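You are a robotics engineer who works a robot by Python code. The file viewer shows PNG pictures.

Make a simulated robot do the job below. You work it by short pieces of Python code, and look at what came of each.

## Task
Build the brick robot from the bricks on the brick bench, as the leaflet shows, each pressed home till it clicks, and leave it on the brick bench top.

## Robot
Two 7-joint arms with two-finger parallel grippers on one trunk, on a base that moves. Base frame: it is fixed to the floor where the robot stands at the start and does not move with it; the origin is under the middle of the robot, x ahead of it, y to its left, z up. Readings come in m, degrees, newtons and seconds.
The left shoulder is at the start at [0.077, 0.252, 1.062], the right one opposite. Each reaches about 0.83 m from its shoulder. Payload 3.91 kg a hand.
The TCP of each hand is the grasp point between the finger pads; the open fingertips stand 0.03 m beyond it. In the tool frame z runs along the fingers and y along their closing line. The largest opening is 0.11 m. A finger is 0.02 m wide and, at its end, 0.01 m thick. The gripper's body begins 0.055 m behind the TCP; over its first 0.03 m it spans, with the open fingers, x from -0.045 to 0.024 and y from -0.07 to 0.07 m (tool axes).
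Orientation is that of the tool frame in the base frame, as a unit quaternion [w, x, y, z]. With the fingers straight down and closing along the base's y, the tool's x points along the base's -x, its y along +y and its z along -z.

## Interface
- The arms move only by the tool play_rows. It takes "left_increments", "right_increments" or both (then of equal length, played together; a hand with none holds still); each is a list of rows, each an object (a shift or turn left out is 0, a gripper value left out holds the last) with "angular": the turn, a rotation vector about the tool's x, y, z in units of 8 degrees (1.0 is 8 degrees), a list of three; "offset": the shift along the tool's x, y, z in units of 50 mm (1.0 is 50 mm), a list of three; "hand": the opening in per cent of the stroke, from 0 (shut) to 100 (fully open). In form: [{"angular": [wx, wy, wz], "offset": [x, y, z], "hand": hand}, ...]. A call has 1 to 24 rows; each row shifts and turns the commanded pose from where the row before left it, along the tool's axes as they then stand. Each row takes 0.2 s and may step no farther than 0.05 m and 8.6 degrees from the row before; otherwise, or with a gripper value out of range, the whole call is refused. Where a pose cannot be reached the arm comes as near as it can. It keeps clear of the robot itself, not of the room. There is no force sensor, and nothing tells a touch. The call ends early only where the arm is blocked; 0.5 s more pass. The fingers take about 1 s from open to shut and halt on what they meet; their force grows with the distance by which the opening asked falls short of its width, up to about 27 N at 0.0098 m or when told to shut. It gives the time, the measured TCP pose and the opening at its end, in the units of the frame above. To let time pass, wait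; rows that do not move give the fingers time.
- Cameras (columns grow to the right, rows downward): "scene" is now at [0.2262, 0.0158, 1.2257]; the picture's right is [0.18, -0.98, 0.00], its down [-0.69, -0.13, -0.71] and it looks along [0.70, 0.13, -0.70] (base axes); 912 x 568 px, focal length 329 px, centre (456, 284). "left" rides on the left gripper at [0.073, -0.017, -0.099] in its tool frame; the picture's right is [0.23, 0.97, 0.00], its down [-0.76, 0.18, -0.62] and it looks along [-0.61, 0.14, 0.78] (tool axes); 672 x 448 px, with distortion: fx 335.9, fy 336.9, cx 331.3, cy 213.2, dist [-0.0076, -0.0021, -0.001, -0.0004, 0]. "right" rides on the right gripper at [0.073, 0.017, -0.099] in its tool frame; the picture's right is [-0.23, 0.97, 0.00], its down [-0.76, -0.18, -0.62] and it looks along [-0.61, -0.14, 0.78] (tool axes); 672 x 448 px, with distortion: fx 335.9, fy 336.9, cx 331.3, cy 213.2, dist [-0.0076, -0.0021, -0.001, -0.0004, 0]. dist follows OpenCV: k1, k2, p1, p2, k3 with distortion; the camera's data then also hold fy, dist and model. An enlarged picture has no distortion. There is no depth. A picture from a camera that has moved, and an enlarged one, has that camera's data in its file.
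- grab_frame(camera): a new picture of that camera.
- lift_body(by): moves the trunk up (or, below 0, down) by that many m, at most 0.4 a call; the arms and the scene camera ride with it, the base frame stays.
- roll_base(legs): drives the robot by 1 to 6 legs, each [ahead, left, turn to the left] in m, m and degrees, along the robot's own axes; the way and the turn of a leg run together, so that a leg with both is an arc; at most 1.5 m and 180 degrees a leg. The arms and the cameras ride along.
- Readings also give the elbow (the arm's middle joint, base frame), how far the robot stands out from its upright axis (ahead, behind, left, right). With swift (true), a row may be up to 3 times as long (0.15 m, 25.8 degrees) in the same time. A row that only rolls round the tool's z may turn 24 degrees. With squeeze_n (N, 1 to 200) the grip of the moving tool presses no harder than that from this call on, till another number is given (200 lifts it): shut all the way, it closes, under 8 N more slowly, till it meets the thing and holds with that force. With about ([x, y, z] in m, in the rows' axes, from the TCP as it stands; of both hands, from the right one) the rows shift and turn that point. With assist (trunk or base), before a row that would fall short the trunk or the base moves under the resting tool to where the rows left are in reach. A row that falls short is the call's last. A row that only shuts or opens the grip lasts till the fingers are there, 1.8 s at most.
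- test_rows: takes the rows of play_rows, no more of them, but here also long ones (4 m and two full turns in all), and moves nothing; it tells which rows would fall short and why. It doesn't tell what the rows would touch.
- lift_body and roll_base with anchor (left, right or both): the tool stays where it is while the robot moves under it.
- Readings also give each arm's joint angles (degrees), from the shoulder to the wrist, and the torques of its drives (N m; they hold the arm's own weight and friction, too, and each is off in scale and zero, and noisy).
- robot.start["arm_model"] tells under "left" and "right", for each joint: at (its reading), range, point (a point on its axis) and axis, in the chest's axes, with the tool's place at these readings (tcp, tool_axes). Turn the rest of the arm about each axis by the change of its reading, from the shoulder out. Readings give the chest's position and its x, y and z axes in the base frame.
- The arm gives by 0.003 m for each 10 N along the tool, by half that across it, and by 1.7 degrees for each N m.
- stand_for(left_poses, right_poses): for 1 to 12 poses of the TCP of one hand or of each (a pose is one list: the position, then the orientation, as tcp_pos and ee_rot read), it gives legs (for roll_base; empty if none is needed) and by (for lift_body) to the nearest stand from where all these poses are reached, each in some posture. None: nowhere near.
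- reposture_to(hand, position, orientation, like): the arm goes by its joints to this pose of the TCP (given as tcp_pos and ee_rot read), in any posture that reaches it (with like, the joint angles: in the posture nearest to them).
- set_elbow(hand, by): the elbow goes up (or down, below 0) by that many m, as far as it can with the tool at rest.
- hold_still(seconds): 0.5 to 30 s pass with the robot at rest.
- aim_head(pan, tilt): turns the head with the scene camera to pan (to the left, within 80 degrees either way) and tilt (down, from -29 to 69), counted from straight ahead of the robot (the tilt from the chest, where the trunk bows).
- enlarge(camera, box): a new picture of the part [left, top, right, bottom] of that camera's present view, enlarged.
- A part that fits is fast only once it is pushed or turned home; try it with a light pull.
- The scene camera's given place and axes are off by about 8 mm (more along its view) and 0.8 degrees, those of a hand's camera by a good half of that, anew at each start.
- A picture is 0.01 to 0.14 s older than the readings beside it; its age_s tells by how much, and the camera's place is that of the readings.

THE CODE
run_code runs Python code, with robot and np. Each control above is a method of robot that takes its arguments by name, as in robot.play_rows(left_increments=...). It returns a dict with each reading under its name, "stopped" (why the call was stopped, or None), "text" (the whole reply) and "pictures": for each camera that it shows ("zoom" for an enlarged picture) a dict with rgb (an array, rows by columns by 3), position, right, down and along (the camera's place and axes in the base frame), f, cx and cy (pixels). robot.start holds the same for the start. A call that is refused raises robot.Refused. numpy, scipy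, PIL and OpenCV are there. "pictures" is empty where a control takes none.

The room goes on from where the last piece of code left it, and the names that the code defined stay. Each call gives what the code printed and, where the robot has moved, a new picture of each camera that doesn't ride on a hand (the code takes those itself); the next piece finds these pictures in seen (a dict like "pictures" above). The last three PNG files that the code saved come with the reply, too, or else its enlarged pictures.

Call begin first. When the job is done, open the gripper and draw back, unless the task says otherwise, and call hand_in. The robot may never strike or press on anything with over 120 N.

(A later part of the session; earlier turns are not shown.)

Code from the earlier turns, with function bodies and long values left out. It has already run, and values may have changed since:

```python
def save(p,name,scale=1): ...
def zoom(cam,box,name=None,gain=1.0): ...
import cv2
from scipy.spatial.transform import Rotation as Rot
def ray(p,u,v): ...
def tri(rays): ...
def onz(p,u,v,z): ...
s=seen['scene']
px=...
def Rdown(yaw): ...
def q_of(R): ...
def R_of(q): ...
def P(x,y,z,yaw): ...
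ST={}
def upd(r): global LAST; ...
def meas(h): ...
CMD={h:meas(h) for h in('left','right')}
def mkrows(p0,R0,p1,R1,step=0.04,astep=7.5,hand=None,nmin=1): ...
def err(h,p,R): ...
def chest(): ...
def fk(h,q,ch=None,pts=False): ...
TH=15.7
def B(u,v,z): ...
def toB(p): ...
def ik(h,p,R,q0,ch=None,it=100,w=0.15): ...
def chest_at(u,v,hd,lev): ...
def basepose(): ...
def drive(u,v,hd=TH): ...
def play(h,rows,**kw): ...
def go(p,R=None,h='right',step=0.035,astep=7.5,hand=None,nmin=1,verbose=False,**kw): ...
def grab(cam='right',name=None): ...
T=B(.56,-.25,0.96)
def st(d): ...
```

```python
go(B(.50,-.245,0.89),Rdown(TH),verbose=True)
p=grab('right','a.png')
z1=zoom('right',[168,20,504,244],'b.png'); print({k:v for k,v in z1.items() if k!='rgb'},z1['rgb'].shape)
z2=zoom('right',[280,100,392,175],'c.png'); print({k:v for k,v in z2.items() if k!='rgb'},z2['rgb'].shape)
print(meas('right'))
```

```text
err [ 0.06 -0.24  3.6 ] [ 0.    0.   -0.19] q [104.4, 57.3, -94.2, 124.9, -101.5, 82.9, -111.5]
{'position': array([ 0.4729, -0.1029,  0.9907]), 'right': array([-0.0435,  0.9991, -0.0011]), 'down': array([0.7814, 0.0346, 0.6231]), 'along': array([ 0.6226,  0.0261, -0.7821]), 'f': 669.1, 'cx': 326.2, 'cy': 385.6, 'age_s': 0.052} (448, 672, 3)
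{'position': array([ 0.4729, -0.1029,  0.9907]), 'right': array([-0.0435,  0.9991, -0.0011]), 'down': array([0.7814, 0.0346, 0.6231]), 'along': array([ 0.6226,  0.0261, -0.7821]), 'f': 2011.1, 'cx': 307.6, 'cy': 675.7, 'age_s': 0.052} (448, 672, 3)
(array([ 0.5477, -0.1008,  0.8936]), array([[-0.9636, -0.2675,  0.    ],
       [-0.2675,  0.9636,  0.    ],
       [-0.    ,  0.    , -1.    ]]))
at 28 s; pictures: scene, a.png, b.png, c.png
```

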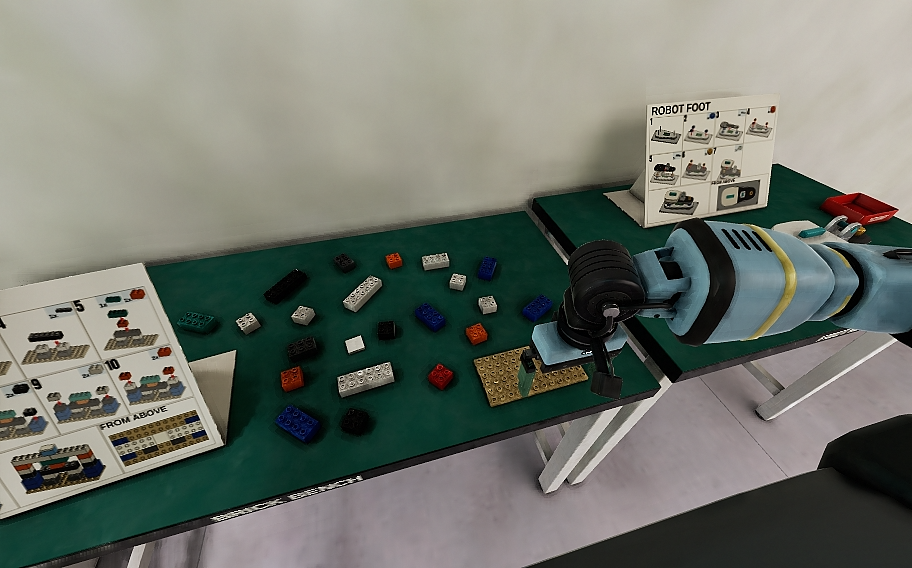

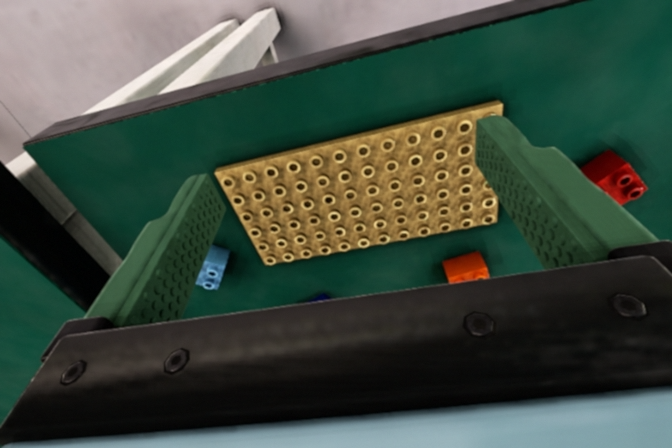

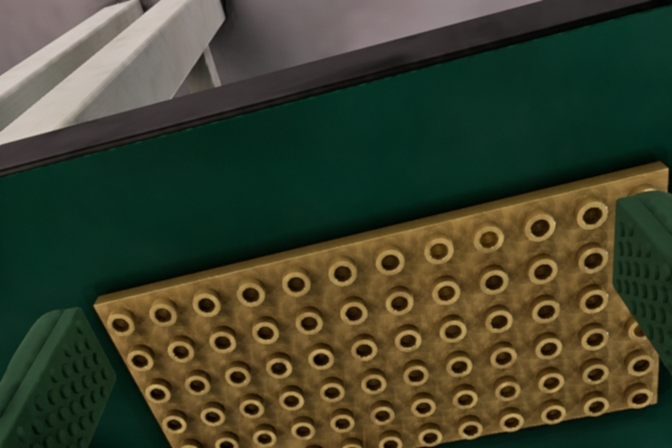

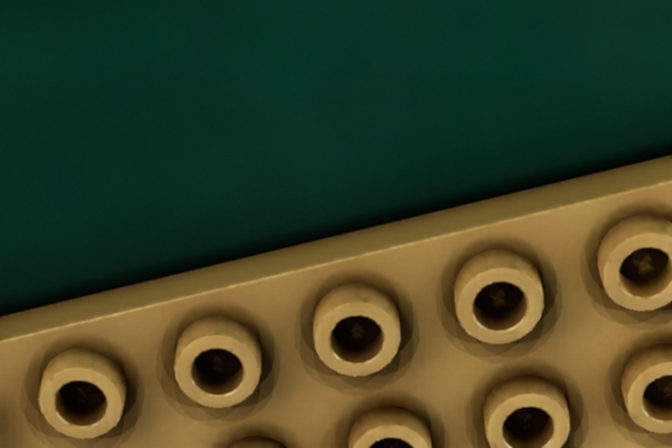

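```python
from scipy.optimize import least_squares
from scipy import ndimage as ndi
PITCH=0.016
def HT(R,t):
    T=np.eye(4);T[:3,:3]=R;T[:3,3]=t;return T
def inv(T): return HT(T[:3,:3].T,-T[:3,:3].T@T[:3,3])
def ap(T,X): return np.asarray(X)@T[:3,:3].T+T[:3,3]
def v2T(v): return HT(Rot.from_rotvec(v[3:6]).as_matrix(),v[:3])
def T2v(T): return np.r_[T[:3,3],Rot.from_matrix(T[:3,:3]).as_rotvec()]
def Rz(a): return Rot.from_euler('z',a,degrees=True).as_matrix()
def camT(p):
    M=np.array([p['right'],p['down'],p['along']]).T;u,_,vt=np.linalg.svd(M);return HT(u@vt,p['position'])
def projc(p,Xc):
    x=Xc[...,0]/Xc[...,2];y=Xc[...,1]/Xc[...,2]
    if 'dist' in p:
        k1,k2,p1,p2,k3=p['dist'];r2=x*x+y*y;f=1+k1*r2+k2*r2*r2
        x,y=x*f+2*p1*x*y+p2*(r2+2*x*x),y*f+p1*(r2+2*y*y)+2*p2*x*y
    return np.stack([p['f']*x+p['cx']+PXO,p.get('fy',p['f'])*y+p['cy']+PXO],-1)
PXO=-0.5
def studs(nx,ny): return np.array([[(i-(nx-1)/2)*PITCH,(j-(ny-1)/2)*PITCH,0] for j in range(ny) for i in range(nx)])
def gray(p):
    if 'g' not in p: p['g']=np.log(p['rgb'].astype(np.float32).mean(2)+6)
    return p['g']
def patch(p,Tco,c,half,res,img=None):
    n=int(round(half/res));a=np.arange(-n,n+1)*res
    X=np.stack(np.meshgrid(a,a),-1);X=np.concatenate([X,np.zeros(X.shape[:2]+(1,))],-1)+c
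    uv=projc(p,ap(Tco,X)).astype(np.float32)
    im=gray(p) if img is None else img
    H,W=im.shape[:2]
    ok=(uv[...,0]>=0)&(uv[...,0]<W-1)&(uv[...,1]>=0)&(uv[...,1]<H-1)
    return cv2.remap(im,uv[...,0],uv[...,1],cv2.INTER_LINEAR,borderMode=cv2.BORDER_REPLICATE),ok
def pnp(obs,T0):
    # obs: list of (p,X,uv)
    def f(v): return np.concatenate([((projc(p,ap(T0@v2T(v),X))-uv)/p['f']*1000).ravel() for p,X,uv in obs])
    s=least_squares(f,np.zeros(6),loss='soft_l1',f_scale=0.5,x_scale=[1e-3]*3+[1e-2]*3)
    return T0@v2T(s.x),f(s.x)
# first guess from hand-picked studs
S=studs(12,6)
def sidx(i,j): return j*12+i
# object frame: x to robot's right (-V), y away, z up ; col 11 is right
X=S[[sidx(11,0),sidx(1,0),sidx(1,3),sidx(11,3)]];uv=np.array([[120,324],[592,215],[596,301],[174,423.]])
uv[2]=[595,339]
T0=inv(camT(z1))@HT(Rz(TH-90),B(.57,-.25,.79))
Tco,res=pnp([(z1,X,uv)],T0); print(res,camT(z1)@Tco)
pt,ok=patch(z1,Tco,np.zeros(3),0.1,0.00025,z1['rgb']);save(pt[170:630],'a.png')
pt,ok=patch(z2,Tco,S[sidx(6,0)],0.03,0.0001,z2['rgb']);save(pt,'b.png')
```

```text
[-0.1031 -0.0744  0.0298  0.0101 -0.0579  0.0041  0.1457  0.0657] [[ 0.3016  0.9534  0.0005  0.6169]
 [-0.9534  0.3016 -0.013  -0.0736]
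 [-0.0126  0.0035  0.9999  0.7952]
 [ 0.      0.      0.      1.    ]]
at 28 s; pictures: a.png, b.png
```

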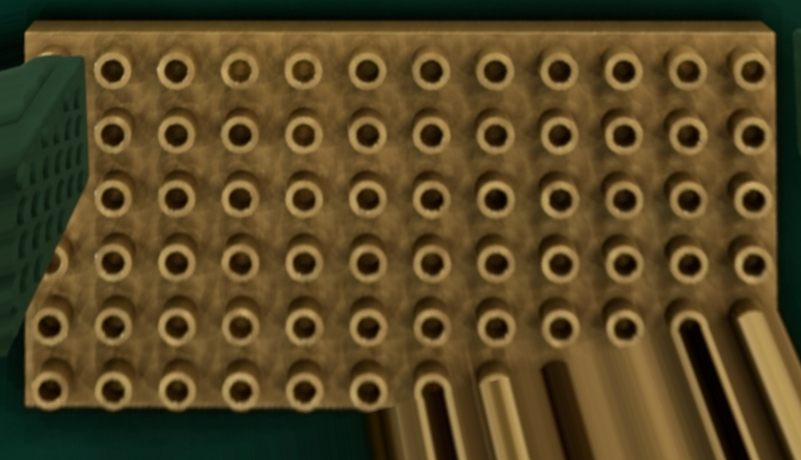

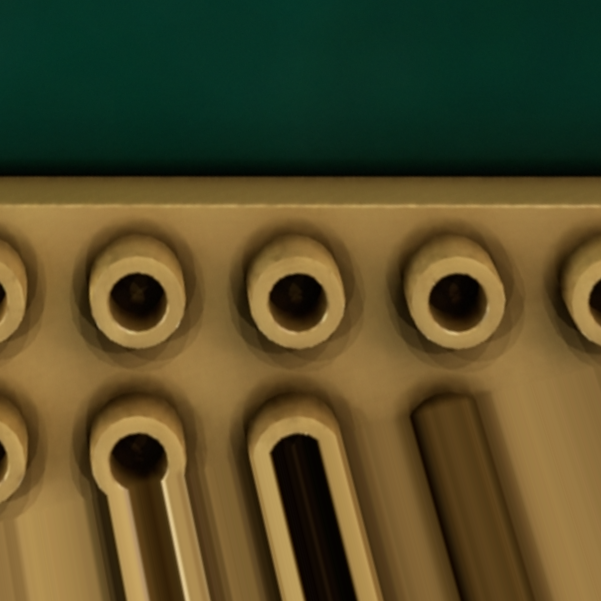

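```python
RI,RO=0.00285,0.0046
_K={}
def ringk(res):
    if res not in _K:
        n=int(0.0056/res);a=np.arange(-n,n+1)*res;x,y=np.meshgrid(a,a);r=np.hypot(x,y)+1e-9
        w=np.exp(-((r-RI)/0.00022)**2/2)/RI-0.8*np.exp(-((r-RO)/0.00022)**2/2)/RO
        w/=np.abs(w).sum()
        _K[res]=((w*x/r).astype(np.float32),(w*y/r).astype(np.float32),n)
    return _K[res]
def ringmap(g,res,sat=0.12):
    g=cv2.GaussianBlur(g,(0,0),max(0.6,0.00015/res))
    gx=cv2.Sobel(g,cv2.CV_32F,1,0)/8/(res*1000);gy=cv2.Sobel(g,cv2.CV_32F,0,1)/8/(res*1000)
    m=np.hypot(gx,gy);k=1/np.sqrt(m*m+(sat*3)**2)
    kx,ky,n=ringk(res)
    return cv2.filter2D(gx*k,-1,kx)+cv2.filter2D(gy*k,-1,ky)
def peak(m):
    j,i=np.unravel_index(m.argmax(),m.shape)
    if not(0<i<m.shape[1]-1 and 0<j<m.shape[0]-1): return None
    f=lambda a,b,c:0.5*(a-c)/(a-2*b+c-1e-12)
    return i+f(*m[j,i-1:i+2]),j+f(*m[j-1:j+2,i]),m[j,i]
def detect(p,Tco,X,search=0.002,res=0.00015,thr=0.2):
    out=[];uv=[];sc=[]
    for k,c in enumerate(X):
        cc=ap(Tco,c)
        if cc[2]<0.02: continue
        u=projc(p,cc)
        if not(0<u[0]<p['rgb'].shape[1] and 0<u[1]<p['rgb'].shape[0]): continue
        g,ok=patch(p,Tco,c,0.006+search,res);n=g.shape[0]//2;s=int(search/res);q=int(0.0048/res)
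        m=ringmap(g,res)[n-s:n+s+1,n-s:n+s+1];pk=peak(m)
        if pk is None or pk[2]<thr: continue
        i,j=int(round(pk[0]))+n-s,int(round(pk[1]))+n-s
        if ok[j-q:j+q,i-q:i+q].mean()<0.97: continue
        out.append(k);sc.append(pk[2]);uv.append(projc(p,ap(Tco,c+[(pk[0]-s)*res,(pk[1]-s)*res,0])))
    return np.array(out,int),np.array(uv).reshape(-1,2),np.array(sc)
def fitstuds(ps,Tco,X,searches=(0.003,0.001),thr=0.2,verbose=False):
    for s in searches:
        obs=[]
        for p in ps:
            k,uv,sc=detect(p,Tco,X,s,thr=thr)
            if len(k): obs.append((p,X[k],uv))
        Tco,res=pnp(obs,Tco)
    if verbose: print('n',len(res)//2,'rms mrad',res.std().round(3),'max',np.abs(res).max().round(2),'score',np.median(sc).round(2))
    return Tco,obs
Tco,obs=fitstuds([z1],Tco,S,verbose=True);Twp=camT(z1)@Tco;print(Twp)
def tiles(cam,Tco,X,n=2,margin=12,minw=112):
    p=PIN[cam];uv=projc(p,ap(Tco,X));uv=uv[(ap(Tco,X)[:,2]>0.02)]
    lo=np.clip(uv.min(0)-margin,[0,0],[p['W'],p['H']]);hi=np.clip(uv.max(0)+margin,[0,0],[p['W'],p['H']])
    out=[]
    for i in range(n):
        l=lo[0]+(hi[0]-lo[0])*i/n;r=lo[0]+(hi[0]-lo[0])*(i+1)/n
        l-=5*(i>0);r+=5*(i<n-1)
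        sel=(uv[:,0]>l-margin)&(uv[:,0]<r+margin)
        if not sel.any(): continue
        t=max(0,uv[sel,1].min()-margin);b=min(p['H'],uv[sel,1].max()+margin)
        if r-l<minw: c=np.clip((l+r)/2,minw/2,p['W']-minw/2);l,r=c-minw/2,c+minw/2
        if b-t<8: continue
        out.append(zoom(cam,[int(max(l,0)),int(t),int(min(r,p['W'])),int(b)]))
    return out
PIN={'right':dict(f=335.9,fy=336.9,cx=331.3,cy=213.2,dist=[-0.0076,-0.0021,-0.001,-0.0004,0],W=672,H=448),'scene':dict(f=329.,cx=456,cy=284,W=912,H=568)};PIN['left']=PIN['right']
def toolT(h='right'): p,R=meas(h);return HT(R,p)
Xnom=inv(toolT())@camT(z1);print(Xnom)
go(B(.53,-.245,0.89),Rdown(TH))
log=[]
for d in [(0,0,0),(0,0,0),(0,0,-1),(0,0,-1),(1,0,0),(1,0,0),(-1,0,0),(-1,0,0),(0,.5,0),(0,.5,0),(0,-1,0),(0,0,2),(0,0,10),(0,0,-10)]:
    p,R=CMD['right']; go(p+np.array(d)/1000,R); upd(robot.hold_still(seconds=0.5))
    T0=inv(toolT()@Xnom)@Twp
    ps=tiles('right',T0,S,2)
    Tc,obs=fitstuds(ps,T0,S)
    Tt=Twp@inv(Tc)@inv(Xnom)
    print(d,'vis-cmd',((Tt[:3,3]-CMD['right'][0])*1000).round(2),np.degrees(Rot.from_matrix(Tt[:3,:3]@R.T).as_rotvec()).round(2),'meas-cmd',*[e.round(2) for e in err('right',*CMD['right'])])
```

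```text
n 61 rms mrad 0.132 max 0.89 score 0.88
[[ 0.2979  0.9546 -0.0075  0.6172]
 [-0.9546  0.2978 -0.0052 -0.0734]
 [-0.0027  0.0087  1.      0.7952]
 [ 0.      0.      0.      1.    ]]
[[-0.2254 -0.7622 -0.6069  0.0726]
 [ 0.9743 -0.1756 -0.1413  0.018 ]
 [ 0.0011 -0.6231  0.7821 -0.0971]
 [ 0.      0.      0.      1.    ]]
(0, 0, 0) vis-cmd [1.07 0.44 4.58] [-0.02  0.1  -0.14] meas-cmd [ 2.28 -0.16  3.7 ] [-0.02  0.11 -0.19]
(0, 0, 0) vis-cmd [1.05 0.38 4.61] [-0.02  0.09 -0.14] meas-cmd [ 2.28 -0.26  3.7 ] [-0.02  0.11 -0.19]
(0, 0, -1) vis-cmd [1.08 0.4  3.59] [-0.03  0.1  -0.13] meas-cmd [0.88 0.44 2.7 ] [-0.02  0.11 -0.19]
(0, 0, -1) vis-cmd [1.1  0.44 3.14] [-0.04  0.12 -0.13] meas-cmd [1.88 0.84 2.  ] [-0.02  0.11 -0.19]
(1, 0, 0) vis-cmd [0.05 0.43 2.05] [-0.02  0.1  -0.13] meas-cmd [ 2.18 -0.86  0.7 ] [-0.02  0.11 -0.19]
(1, 0, 0) vis-cmd [0.06 0.44 2.09] [-0.01  0.09 -0.12] meas-cmd [1.18 0.24 1.5 ] [-0.02  0.11 -0.19]
(-1, 0, 0) vis-cmd [1.04 0.43 2.08] [ 0.    0.09 -0.12] meas-cmd [2.08 0.24 1.5 ] [-0.02  0.11 -0.19]
(-1, 0, 0) vis-cmd [0.38 0.54 2.15] [-0.02  0.11 -0.14] meas-cmd [ 1.78 -0.16  0.4 ] [-0.02  0.11 -0.19]
(0, 0.5, 0) vis-cmd [0.39 1.04 2.12] [-0.04  0.1  -0.14] meas-cmd [1.28 0.84 1.7 ] [-0.02  0.11 -0.19]
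(0, 0.5, 0) vis-cmd [0.38 0.56 2.14] [-0.02  0.11 -0.13] meas-cmd [1.28 0.34 1.8 ] [-0.02  0.11 -0.19]
(0, -1, 0) vis-cmd [-0.66  1.51  2.12] [-0.01  0.11 -0.13] meas-cmd [-0.22  0.34  2.1 ] [-0.02  0.11 -0.19]
(0, 0, 2) vis-cmd [-0.66  1.51  2.19] [-0.03  0.1  -0.13] meas-cmd [1.78 0.94 1.8 ] [-0.02  0.11 -0.19]
(0, 0, 10) vis-cmd [-0.75  1.43  2.08] [-0.03  0.08 -0.14] meas-cmd [-0.62  1.24  1.2 ] [-0.02  0.11 -0.19]
(0, 0, -10) vis-cmd [0.17 0.57 1.54] [-0.03  0.1  -0.13] meas-cmd [ 1.18 -0.16  1.3 ] [-0.02  0.11 -0.19]
at 42 s; pictures: scene, 116_zoom.png, 119_zoom.png, 120_zoom.png
```

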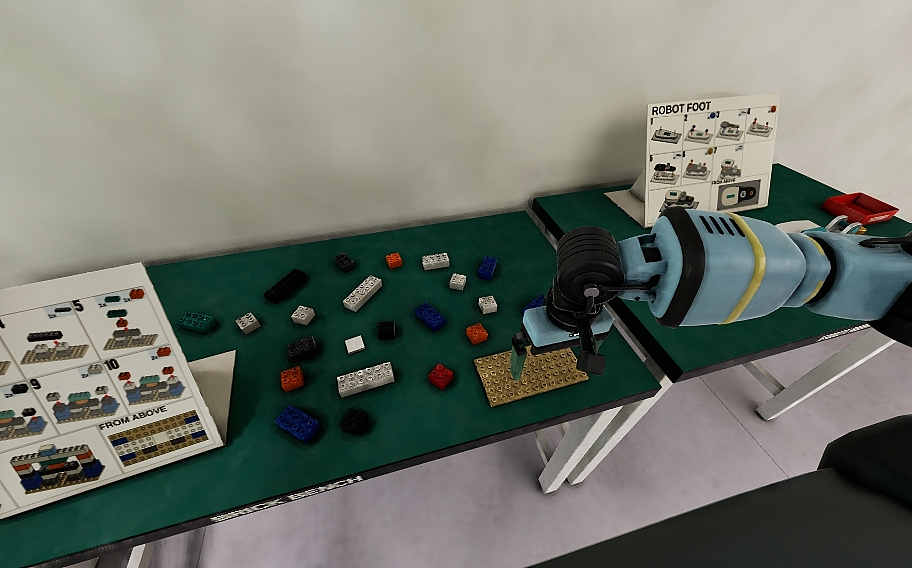

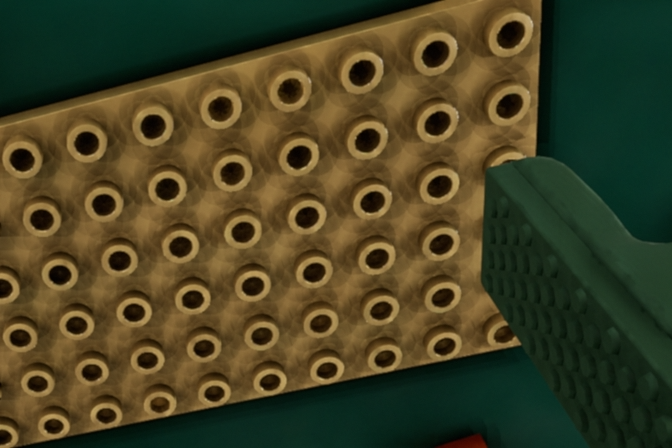

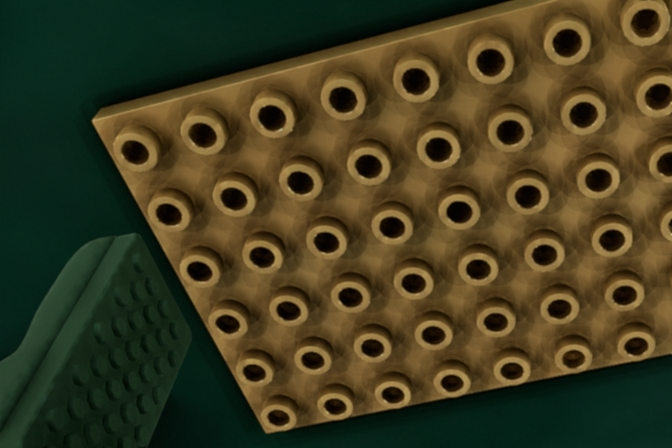

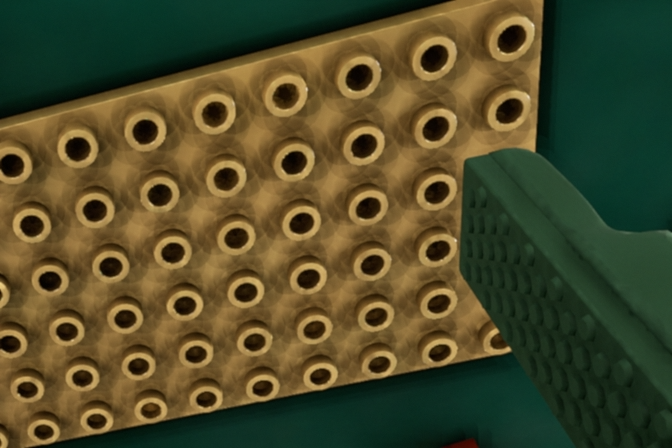

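```python
CAL=[]
def coarse(ps,Tco,X,rng=0.007,res=0.0003):
    # in-plane shift search of the whole stud pattern
    half=np.abs(X[:,:2]-X.mean(0)[:2]).max()+rng+0.007;c=X.mean(0);acc=0
    s=int(rng/res)
    for p in ps:
        g,ok=patch(p,Tco,c,half,res);m=ringmap(g,res)*ndi.binary_erosion(ok,iterations=10);n=g.shape[0]//2
        for x in X:
            i=n+int(round((x[0]-c[0])/res));j=n+int(round((x[1]-c[1])/res))
            acc=acc+m[j-s:j+s+1,i-s:i+s+1]
    j,i=np.unravel_index(acc.argmax(),acc.shape)
    return Tco@HT(np.eye(3),[(i-s)*res,(j-s)*res,0]),acc.max()
def calview(h='right'):
    upd(robot.hold_still(seconds=0.5))
    T0=inv(toolT(h)@Xc[h])@Twp
    ps=tiles(h,T0,S,2,margin=16)
    T0,sc=coarse(ps,T0,S)
    Tc,obs=fitstuds(ps,T0,S,verbose=True)
    CAL.append(dict(h=h,tool=toolT(h),cam=camT(ps[0]),Tc=Tc,cmd=HT(CMD[h][1],CMD[h][0]),q=ST[h+'_joint angles'],obs=[({k:v for k,v in p.items() if k not in('rgb','g')},X,uv) for p,X,uv in obs]))
    W=camT(ps[0])@Tc; print('   plate',W[:3,3],np.degrees(Rot.from_matrix(W[:3,:3]).as_euler('xyz')).round(2),'X',(inv(toolT(h))@camT(ps[0]))[:3,3])
Xc={'right':HT(Xnom[:3,:3],[0.073,0.017,-0.099])}
PC=Twp[:3,3].copy()
def lookpose(yaw,tx,ty,hgt,back=0.025):
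    R=Rdown(yaw)@Rot.from_euler('xy',[tx,ty],degrees=True).as_matrix()
    return PC-R[:,2]*hgt+R[:,0]*back,R
for yaw,tx,ty,hg in [(TH,0,0,.10),(TH,15,0,.11),(TH,-15,0,.11),(TH,0,15,.11),(TH,0,-15,.11),(TH,0,0,.15),(TH+35,0,0,.10),(TH-45,0,0,.10),(TH-90,0,0,.10),(TH-90,15,0,.12),(TH-90,-15,0,.12),(TH-90,0,15,.12),(TH-90,0,-15,.12)]:
    go(*lookpose(yaw,tx,ty,hg)); calview()
print(ST['right_joint angles'])
```

```text
n 97 rms mrad 0.146 max 1.56 score 0.89
   plate [ 0.6174 -0.0735  0.7965] [  0.52   0.16 -72.75] X [ 0.0737  0.0176 -0.0985]
n 92 rms mrad 0.158 max 1.48 score 0.88
   plate [ 0.6179 -0.0722  0.7951] [  0.74   0.2  -72.58] X [ 0.0726  0.018  -0.0992]
n 105 rms mrad 0.131 max 1.31 score 0.89
   plate [ 0.6187 -0.0747  0.7964] [  0.44   0.13 -72.87] X [ 0.0717  0.0178 -0.0986]
n 100 rms mrad 0.112 max 0.77 score 0.9
   plate [ 0.6191 -0.0729  0.7952] [  0.44   0.11 -72.75] X [ 0.0716  0.0188 -0.0988]
n 91 rms mrad 0.072 max 0.22 score 0.88
   plate [ 0.6162 -0.0731  0.7957] [  0.56   0.27 -72.64] X [ 0.0727  0.0187 -0.0986]
n 102 rms mrad 0.062 max 0.2 score 0.89
   plate [ 0.6182 -0.0738  0.7957] [  0.48   0.26 -72.75] X [ 0.0736  0.0186 -0.0989]
n 99 rms mrad 0.114 max 1.1 score 0.89
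   plate [ 0.6152 -0.0747  0.7949] [  0.29   0.39 -72.7 ] X [ 0.0718  0.018  -0.0977]
n 127 rms mrad 0.095 max 0.28 score 0.89
   plate [ 0.6209 -0.0743  0.7959] [  0.48  -0.26 -72.72] X [ 0.0727  0.0172 -0.0988]
n 132 rms mrad 0.107 max 0.51 score 0.89
   plate [ 0.6229 -0.0753  0.7959] [  0.03  -0.5  -72.8 ] X [ 0.0746  0.0172 -0.0989]
n 130 rms mrad 0.092 max 0.26 score 0.89
   plate [ 0.6233 -0.0756  0.7953] [  0.12  -0.58 -72.56] X [ 0.0743  0.0163 -0.0997]
n 130 rms mrad 0.117 max 0.57 score 0.89
   plate [ 0.6199 -0.0773  0.7965] [  0.09  -0.35 -72.87] X [ 0.0732  0.0161 -0.0988]
n 132 rms mrad 0.105 max 0.31 score 0.9
   plate [ 0.6222 -0.0785  0.7952] [ -0.06  -0.46 -72.73] X [ 0.0729  0.0177 -0.0978]
n 134 rms mrad 0.085 max 0.28 score 0.88
   plate [ 0.6215 -0.0765  0.7946] [  0.3   -0.5  -72.72] X [ 0.0738  0.0156 -0.0968]
[109.5, 33.7, -97.3, 105.1, -100.9, 95.5, -17.8]
at 64 s; pictures: scene, 169_zoom.png, 172_zoom.png, 173_zoom.png
```

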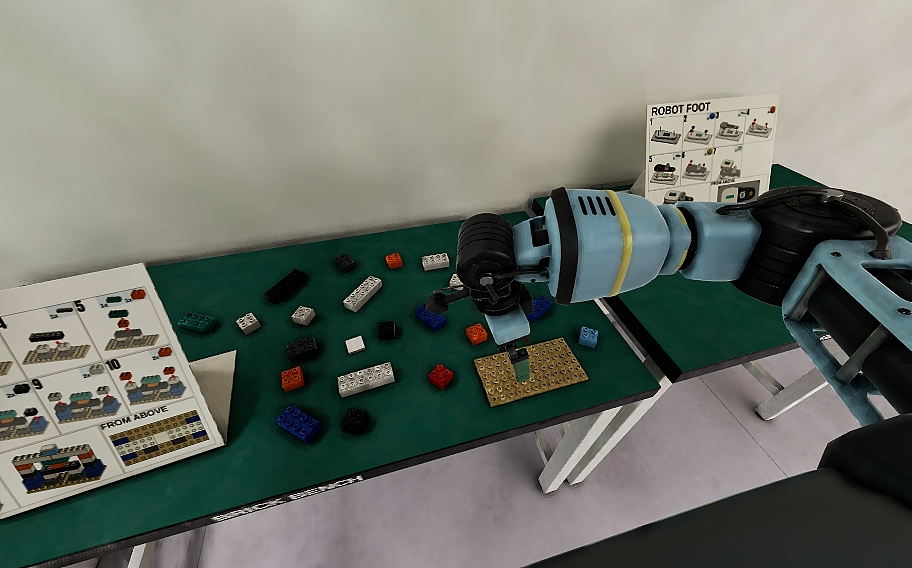

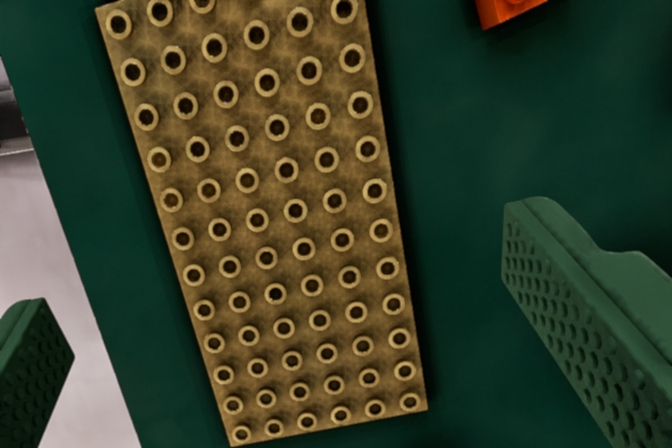

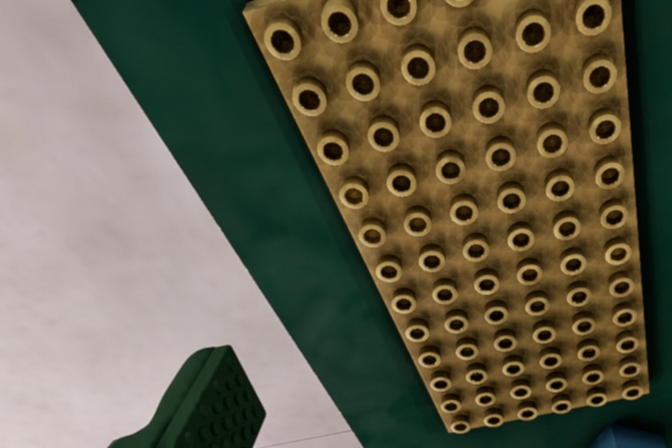

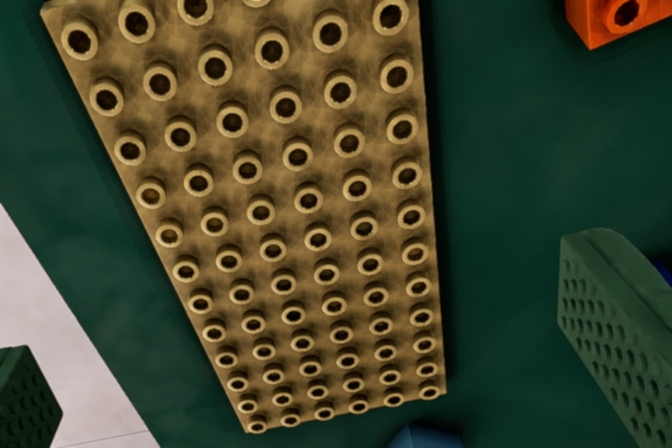

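```python
XN={}
def solvecal(h='right',data=None,scale=False):
    D=[c for c in (data or CAL) if c['h']==h]
    rel=[inv(c['tool'])@c['cam'] for c in D]
    XN[h]=HT(Rot.from_matrix([r[:3,:3] for r in rel]).mean().as_matrix(),np.mean([r[:3,3] for r in rel],0))
    def tool2(c):
        T=c['cam']@inv(XN[h]);T[:3,3]=(T[:3,3]+c['tool'][:3,3])/2;return T
    W0=Twp.copy()
    def f(v):
        X=XN[h]@v2T(v[:6]);W=W0@v2T(v[6:12]);o=[]
        for c in D:
            Tc=c['Tc'].copy()
            if scale: Tc[:3,3]*=1+v[12]
            E=W@inv(Tc)@inv(X);T=tool2(c)
            o.append(np.r_[(E[:3,3]-T[:3,3])/0.0005,np.degrees(Rot.from_matrix(E[:3,:3]@T[:3,:3].T).as_rotvec())/0.08])
        return np.concatenate(o)
    s=least_squares(f,np.zeros(13 if scale else 12),x_scale=1e-3)
    r=f(s.x).reshape(-1,6);cov=np.linalg.inv(s.jac.T@s.jac)
    X=XN[h]@v2T(s.x[:6]);W=W0@v2T(s.x[6:12])
    print('rms mm',(r[:,:3].std(0)*.5).round(2),'deg',(r[:,3:].std(0)*.08).round(3),'sd',(np.sqrt(np.diag(cov))*1000).round(2))
    print('XN',XN[h][:3,3],'X',X[:3,3],np.degrees(s.x[3:6]).round(2),'plate',W[:3,3],np.degrees(Rot.from_matrix(W[:3,:3]).as_euler('xyz')).round(2),s.x[12:])
    return X,W,r
Xc['right'],Twp,r=solvecal()
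for yaw,tx,ty,hg in [(TH-135,0,0,.11),(TH-180,0,0,.10),(TH-180,15,0,.12),(TH-180,0,15,.12),(TH-180,-15,-10,.12),(TH-225,0,0,.10),(TH-265,0,0,.09),(TH-265,0,0,.16),(TH-265,12,12,.12),(TH-265,-12,-12,.12),(TH-180,0,0,.15),(TH-90,0,0,.16)]:
    go(*lookpose(yaw,tx,ty,hg)); calview(); print(ST['right_joint angles'])
Xc['right'],Twp,r=solvecal(); print(r.round(1))
solvecal(scale=True);
```

```text
rms mm [0.45 0.44 0.27] deg [0.039 0.058 0.028] sd [0.26 0.46 0.55 0.54 1.21 1.47 0.2  0.2  0.68 0.54 0.54 1.82]
XN [ 0.073   0.0175 -0.0985] X [ 0.0713  0.0132 -0.0946] [ 0.5   0.09 -0.53] plate [ 0.6187 -0.0777  0.7909] [ -0.02   0.06 -72.27] []
n 113 rms mrad 0.097 max 0.55 score 0.9
   plate [ 0.6224 -0.0795  0.7953] [ -0.31  -0.49 -72.79] X [ 0.0747  0.0172 -0.0986]
[104.2, 45.0, -89.0, 104.3, -98.2, 86.1, 14.3]
n 93 rms mrad 0.104 max 0.75 score 0.91
   plate [ 0.6185 -0.0812  0.795 ] [ -0.52  -0.13 -72.74] X [ 0.0716  0.0151 -0.0986]
[103.1, 46.6, -87.9, 102.7, -98.8, 85.7, 56.0]
n 92 rms mrad 0.091 max 0.28 score 0.91
   plate [ 0.6201 -0.082   0.7948] [ -0.64  -0.23 -72.49] X [ 0.0741  0.0153 -0.0987]
[100.1, 56.3, -82.9, 101.7, -87.5, 76.6, 43.2]
n 101 rms mrad 0.089 max 0.42 score 0.91
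   plate [ 0.6181 -0.0816  0.7955] [ -0.41  -0.1  -72.79] X [ 0.0735  0.0154 -0.1004]
[102.5, 54.8, -87.6, 121.5, -113.3, 81.4, 68.1]
n 102 rms mrad 0.073 max 0.35 score 0.88
   plate [ 0.6185 -0.0796  0.796 ] [ -0.4   -0.31 -72.86] X [ 0.0715  0.016  -0.0987]
[106.0, 30.4, -91.1, 86.6, -96.8, 102.2, 55.0]
n 119 rms mrad 0.093 max 0.3 score 0.9
   plate [ 0.6157 -0.0816  0.7952] [ -0.48   0.2  -72.7 ] X [ 0.0722  0.0172 -0.0979]
[100.3, 49.8, -85.2, 104.5, -100.0, 86.7, 99.3]
n 124 rms mrad 0.124 max 0.32 score 0.88
   plate [ 0.6145 -0.0786  0.7956] [ -0.13   0.55 -72.74] X [ 0.0724  0.0177 -0.098 ]
[97.5, 52.2, -84.2, 107.9, -102.0, 86.1, 140.3]
n 118 rms mrad 0.084 max 0.25 score 0.91
   plate [ 0.6156 -0.0771  0.7957] [ -0.12   0.54 -72.74] X [ 0.0718  0.0171 -0.0985]
[104.4, 52.9, -81.0, 110.1, -95.1, 93.1, 141.3]
n 120 rms mrad 0.107 max 0.45 score 0.9
   plate [ 0.6136 -0.0789  0.7945] [ -0.12   0.53 -72.61] X [ 0.0729  0.0168 -0.0991]
[101.2, 49.9, -87.8, 123.2, -116.7, 94.6, 156.5]
n 124 rms mrad 0.096 max 0.35 score 0.87
   plate [ 0.6174 -0.0793  0.7965] [ -0.29   0.41 -72.76] X [ 0.0722  0.016  -0.0995]
[97.9, 49.7, -79.7, 89.3, -83.9, 91.3, 122.2]
n 103 rms mrad 0.075 max 0.18 score 0.91
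   plate [ 0.6188 -0.0816  0.7963] [ -0.5   -0.22 -72.82] X [ 0.0725  0.0174 -0.0996]
[106.0, 47.1, -83.4, 104.4, -95.5, 92.0, 56.6]
n 128 rms mrad 0.071 max 0.23 score 0.9
   plate [ 0.6227 -0.077   0.7957] [  0.08  -0.49 -72.68] X [ 0.0735  0.0173 -0.0987]
[106.8, 46.0, -84.0, 109.8, -94.4, 92.5, -26.7]
rms mm [0.45 0.41 0.33] deg [0.048 0.06  0.041] sd [0.17 0.33 0.41 0.28 0.88 1.1  0.11 0.11 0.52 0.28 0.28 1.37]
XN [ 0.0729  0.017  -0.0987] X [ 0.0714  0.013  -0.0942] [ 0.46  0.07 -0.54] plate [ 0.6187 -0.0778  0.7904] [ -0.01   0.01 -72.27] []
[[ 0.1 -0.7 -1.8 -0.1  0.1  0.2]
 [-0.3  0.3 -1.  -1.1  1.3 -0.1]
 [ 0.3 -0.5  0.1  0.1  0.9  0.2]
 [ 0.4  1.   0.1 -0.7 -1.1 -0.1]
 [ 0.6 -1.  -0.2 -0.2  0.6 -0.4]
 [-1.5  1.6  0.1 -1.1 -0.8  0.1]
 [ 0.9  0.2  0.2  0.5 -0.3 -0.5]
 [ 0.3 -0.4 -0.1  0.   0.2 -0.2]
 [-1.9 -1.6 -0.2  0.4 -1.4  0.8]
 [-0.3 -1.2 -0.5 -0.2 -0.4 -0.3]
 [ 0.8 -0.5 -0.2 -0.1 -0.8  0.2]
 [ 1.3  0.3 -0.4 -0.2 -1.1 -0.4]
 [-0.5  1.5 -0.1 -0.3  0.4  0.5]
 [-0.4  0.4  0.8  0.4 -0.5  0.7]
 [ 0.4  0.8  1.1 -0.2 -0.1  0.1]
 [-0.4 -0.3 -0.2  1.1  0.1 -1.2]
 [-0.   0.5  1.7  0.5  1.6  0.4]
 [ 1.3 -0.2  0.8  0.8  0.1  0.6]
 [ 1.1  0.9 -0.   0.7  0.2 -0.4]
 [ 0.7 -0.2 -0.5 -0.8  0.7  0. ]
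 [-1.9 -1.2 -0.1 -0.8  0.9  0. ]
 [ 0.5  0.8  0.4  0.8  0.4 -0.4]
 [-1.4  0.5  0.5 -0.3  0.1 -0.3]
 [ 0.4 -1.  -0.4  0.8  0.5  1.1]
 [-0.4  0.  -0.1  0.  -0.9 -0.7]]
rms mm [0.45 0.41 0.33] deg [0.048 0.06  0.041] sd [0.17 0.45 1.27 0.28 0.88 1.1  0.11 0.11 0.52 0.28 0.28 1.37 5.3 ]
XN [ 0.0729  0.017  -0.0987] X [ 0.0713  0.013  -0.094 ] [ 0.46  0.07 -0.54] plate [ 0.6187 -0.0778  0.7904] [ -0.01   0.01 -72.27] [-0.0012]
at 89 s; pictures: scene, 218_zoom.png, 221_zoom.png, 222_zoom.png
```

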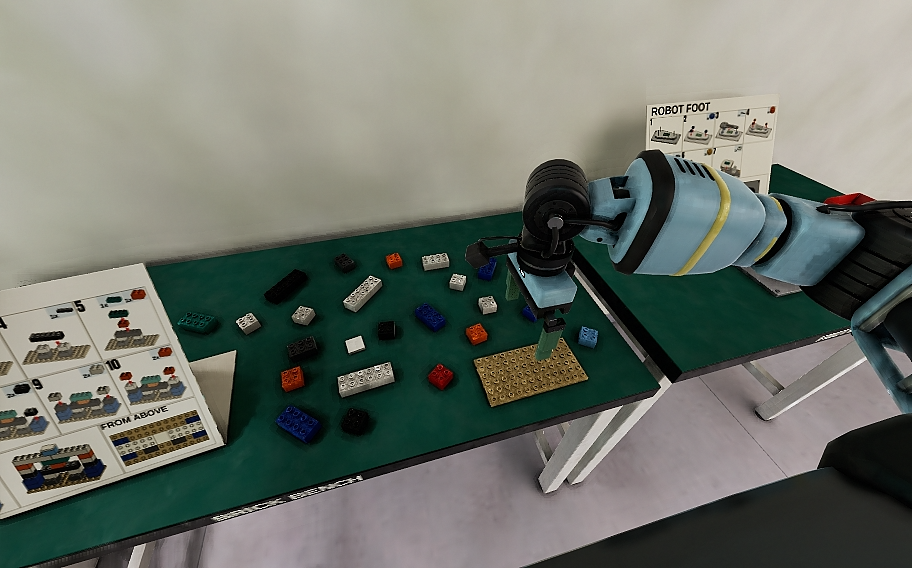

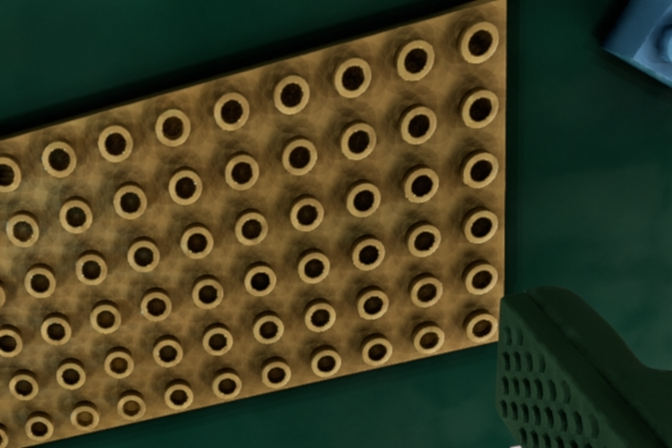

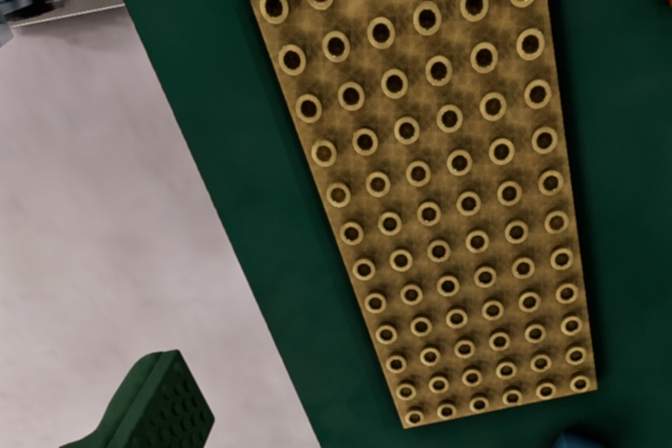

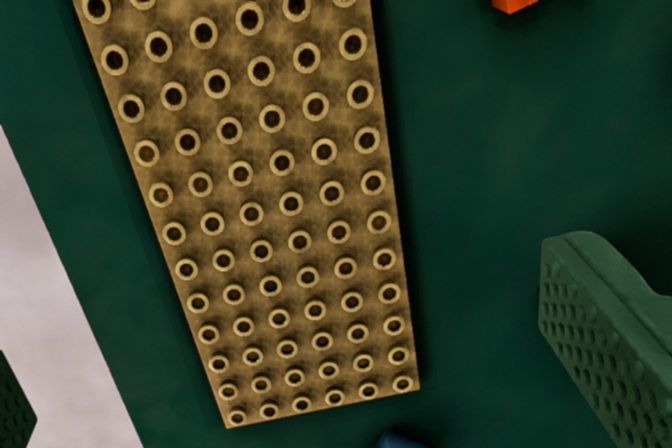

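```python
def camW(p,h='right'):
    T=camT(p)@inv(XN[h]); T[:3,3]=(T[:3,3]+meas(h)[0])/2
    return T@Xc[h]
def toolW(p,h='right'): return camW(p,h)@inv(Xc[h])
go(B(.50,-.22,1.0),Rdown(TH-150))
go(B(.42,-.28,1.0),Rdown(TH-200))
pa=grab('right','a.png')
go(B(.42,-.36,1.0),Rdown(TH-240))
pb=grab('right','b.png')
print(ST['stands out'],ST['right_joint angles'])
upd(robot.aim_head(pan=0,tilt=69));
```

```text
[0.473, 0.28, 0.542, 0.651] [107.0, 86.7, -76.2, 138.6, -85.3, 94.4, 112.0]
at 96 s; pictures: scene, a.png, b.png
```

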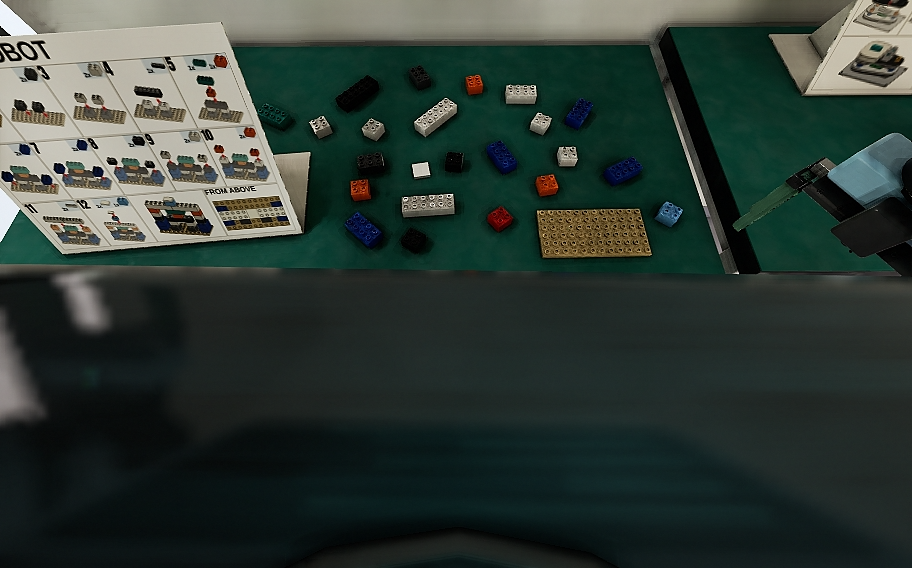

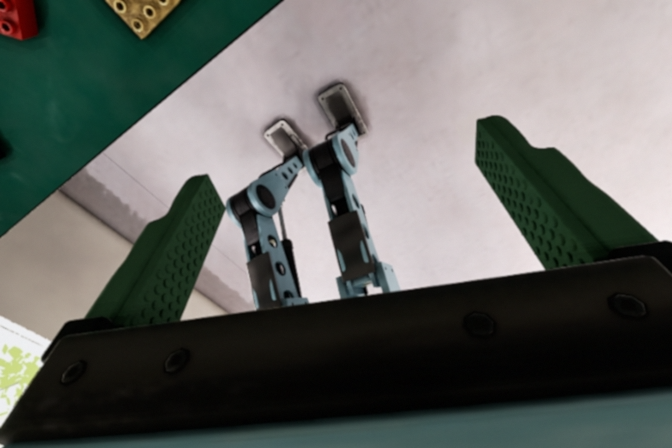

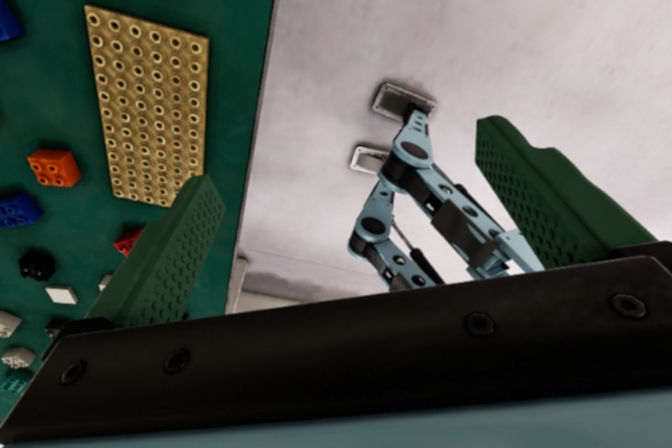

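```python
for nm,a,b in [('kneeR',(308,165),(385,175)),('kneeL',(232,205),(350,243)),('thighR',(345,230),(455,218)),('toe',(318,95),(372,105))]:
    print(nm,toB(tri([ray(pa,*a),ray(pb,*b)]))-[0.105,0,0])
go(B(.52,-.22,1.0),Rdown(TH-180))
go(B(.55,-.20,1.0),Rdown(TH-45),verbose=True)
upd(robot.aim_head(pan=0,tilt=45));
# calibrate the scene camera on the plate
sp=grab('scene')
```

```text
kneeR [ 0.0962 -0.0692  0.445 ]
kneeL [0.1126 0.138  0.4648]
thighR [-0.0338 -0.0831  0.5599]
toe [ 0.094  -0.0771  0.0202]
err [ 2.5  -0.09  0.7 ] [ 0.22 -0.06  0.23] q [109.3, 46.1, -79.8, 114.8, -90.0, 97.4, -66.8]
at 103 s; pictures: scene
```

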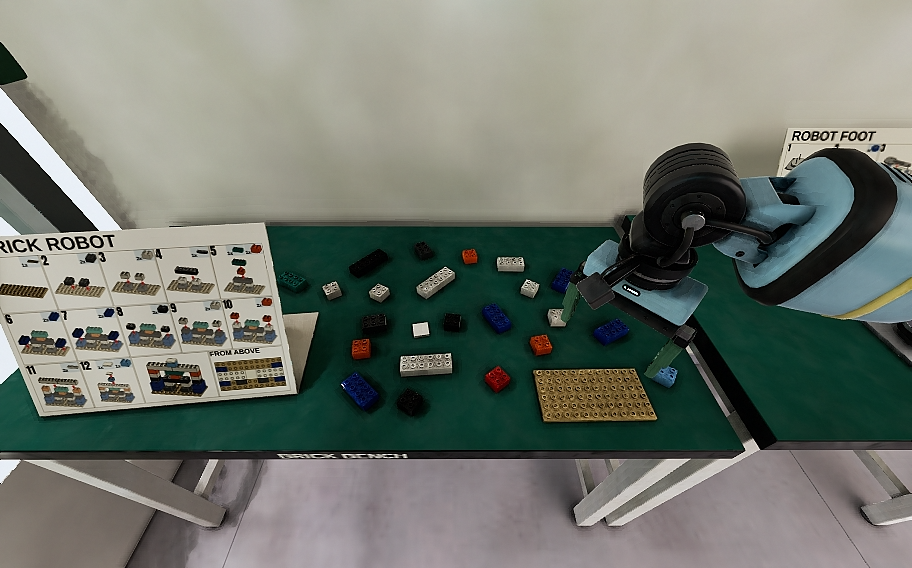

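```python
go(B(.50,-.36,1.08),Rdown(TH-45))
sp=grab('scene')
T0=inv(camT(sp))@Twp
ps=tiles('scene',T0,S,1,margin=14,minw=152)
save(ps[0],'a.png')
X=S[[sidx(0,0),sidx(11,0),sidx(11,5),sidx(0,5)]]
print(projc(ps[0],ap(T0,X)))
print(projc(sp,ap(inv(camT(sp)),np.array([onz(s,*v,0.80) for v in px.values()]))).round(0).tolist())
```

```text
[[183.3474 427.1327]
 [801.5747 404.0369]
 [684.5092 153.2254]
 [122.6277 172.2355]]
[[293.0, 281.0], [332.0, 290.0], [380.0, 292.0], [369.0, 261.0], [423.0, 250.0], [470.0, 255.0], [511.0, 263.0], [530.0, 287.0], [564.0, 278.0], [436.0, 280.0], [375.0, 321.0], [422.0, 330.0], [453.0, 320.0], [496.0, 315.0], [558.0, 316.0], [612.0, 330.0], [362.0, 347.0], [542.0, 343.0], [427.0, 361.0], [498.0, 376.0], [361.0, 388.0], [411.0, 400.0], [666.0, 372.0]]
at 105 s; pictures: scene, a.png
```

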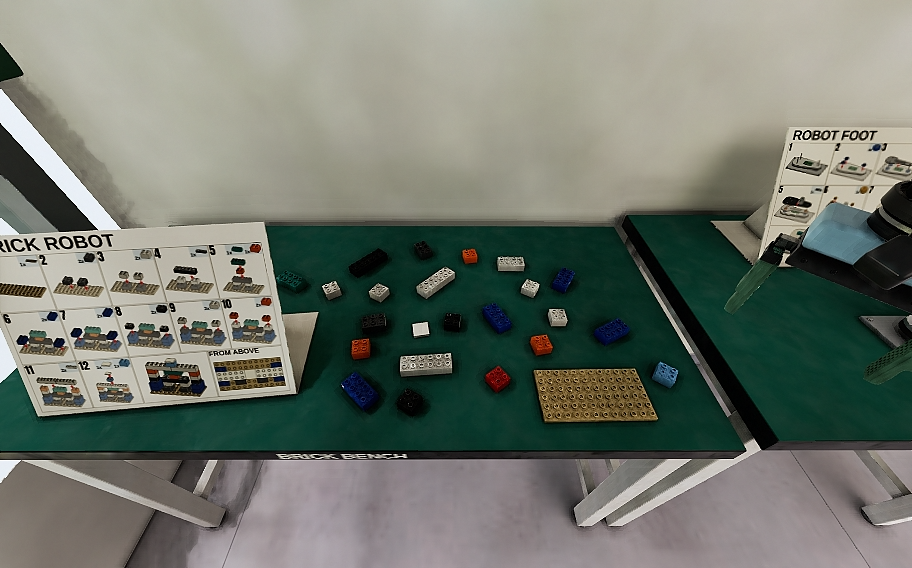

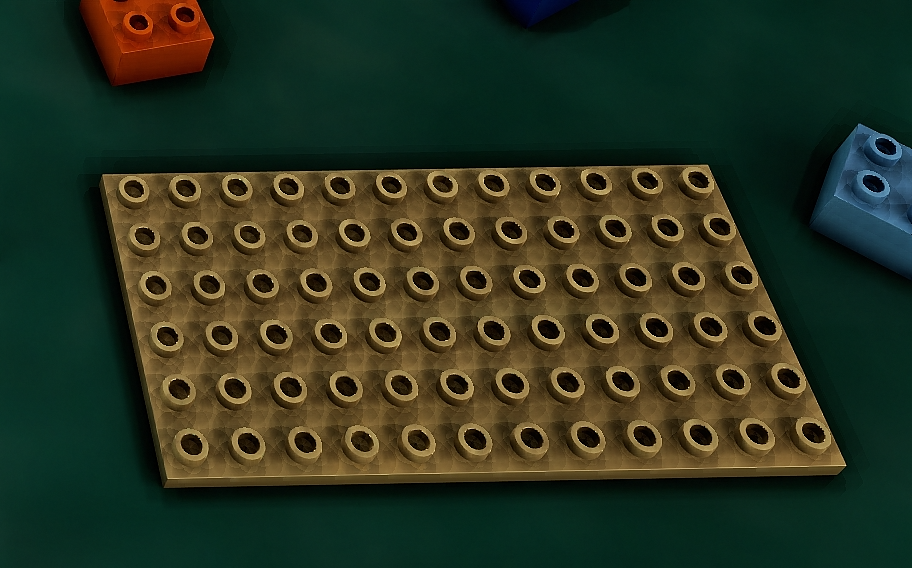

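```python
T1,res=pnp([(ps[0],X,np.array([[191,444],[812,434],[696,180],[133,189.]]))],T0)
T1,obs=fitstuds(ps,T1,S,verbose=True)
Wsc=Twp@inv(T1); Dsc=inv(camT(sp))@Wsc; print(Dsc[:3,3],np.degrees(T2v(Dsc)[3:]))
SIZE={k:{'22':(2,2),'23':(3,2),'24':(4,2),'26':(6,2)}[k[1:3]] if k[1]=='2' else None for k in px}
SIZE.update(green=(4,2),red=(2,2),lblue=(2,2),tile=(2,2))
ZT=0.780; HB=0.0192; HS=0.004
def fullsearch(ps,Wc,p0,X,rng=0.02,res=0.0004,yaws=np.arange(0,180,1.5),sat=0.06):
    Tco=inv(Wc)@HT(np.eye(3),p0);half=np.linalg.norm(X,axis=1).max()+rng+0.007;s=int(rng/res)
    m=0;cnt=0
    for p in ps:
        g,ok=patch(p,Tco,np.zeros(3),half,res);ok=ndi.binary_erosion(ok,iterations=8);m=m+ringmap(g,res,sat)*ok;cnt=cnt+ok
    m=m/np.maximum(cnt,1);n=g.shape[0]//2;best=(-1e9,)
    for a in yaws:
        acc=0
        for x in X@Rz(a).T:
            i=n+int(round(x[0]/res));j=n+int(round(x[1]/res));acc=acc+m[j-s:j+s+1,i-s:i+s+1]
        if acc.max()>best[0]:
            j,i=np.unravel_index(acc.argmax(),acc.shape);best=(acc.max(),a,(i-s)*res,(j-s)*res)
    return HT(Rz(best[1]),np.array(p0)+[best[2],best[3],0]),best[0]/len(X)
def yawof(T): return np.degrees(np.arctan2(T[1,0],T[0,0]))
def draw(img,p,Tco,nx,ny,col=(255,0,255),H=HB,st=True,box=True):
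    a=np.linspace(0,2*np.pi,25);circ=np.c_[np.cos(a),np.sin(a),0*a]
    L=[]
    if st: L+=[c+RO*circ for c in studs(nx,ny)]
    w,d=nx*PITCH/2-0.0001,ny*PITCH/2-0.0001
    sq=np.array([[-w,-d,0],[w,-d,0],[w,d,0],[-w,d,0],[-w,-d,0]])
    if box: L+=[sq+[0,0,-HS],sq+[0,0,-HS-H]]
    for l in L: cv2.polylines(img,[(projc(p,ap(Tco,l))*16).astype(np.int32)],False,col,1,cv2.LINE_AA,4)
def bright(p,g=0.6): return (255*(p['rgb']/255.)**g).astype(np.uint8)
BR={};th=[]
for k in px:
    p0=onz(s,*px[k],0.80);p0[2]=ZT+HB+HS
    u=projc(sp,ap(inv(camT(sp)),p0))
    z=zoom('scene',[int(u[0]-76),int(u[1]-47),int(u[0]+76),int(u[1]+47)])
    if k=='tile':
        ztile=z;continue
    T,sc=fullsearch([z],Wsc,p0,studs(*SIZE[k]),rng=0.025);BR[k]=T
    print(k,toB(T[:3,3]),round(yawof(T)-TH,1),round(sc,2))
    im=bright(z);draw(im,z,inv(Wsc)@T,*SIZE[k]);th.append(cv2.resize(im[284-130:284+150,456-190:456+190],(266,196),interpolation=cv2.INTER_AREA))
th+=[th[0]*0]*(24-len(th))
save(np.vstack([np.hstack(th[i*4:i*4+4]) for i in range(6)]),'a.png');save(ztile,'b.png')
```

```text
n 72 rms mrad 0.025 max 0.06 score 0.8
[-0.0007  0.0023 -0.003 ] [ 0.4876 -0.4865 -0.8628]
green [0.8437 0.3927 0.8032] 62.3 0.91
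w22a [0.8157 0.2902 0.8032] 33.8 0.86
w22b [0.8108 0.18   0.8032] 60.8 0.88
k26 [0.9157 0.2259 0.8032] 140.3 0.75
g23a [0.9674 0.0928 0.8032] 29.3 0.91
o22a [ 0.9451 -0.0296  0.8032] 9.8 0.9
w24 [ 0.9167 -0.1317  0.8032] 89.3 0.84
w22c [ 0.831  -0.1677  0.8032] 59.3 0.88
b24a [ 0.8609 -0.2517  0.8032] 147.8 0.93
w26a [0.8479 0.0519 0.8032] 137.3 0.85
g23b [0.7216 0.1752 0.8032] 104.3 0.92
k22a [0.7282 0.0108 0.8032] -6.7 0.78
b24b [ 0.7413 -0.0834  0.8032] 29.3 0.93
w22d [ 0.7446 -0.2136  0.8032] 0.8 0.87
b24c [ 0.7092 -0.3181  0.8032] 119.3 0.94
o22b [0.658  0.188  0.8032] 9.8 0.94
o22c [ 0.6738 -0.1668  0.8032] 9.8 0.88
w26b [0.6247 0.0577 0.8032] 95.3 0.89
red [ 0.5969 -0.0747  0.8032] 36.8 0.88
b24d [0.5701 0.1708 0.8032] 48.8 0.96
k22b [0.5511 0.0802 0.8032] 60.8 0.81
lblue [ 0.6113 -0.3848  0.8032] 53.3 0.93
at 105 s; pictures: a.png, b.png
```

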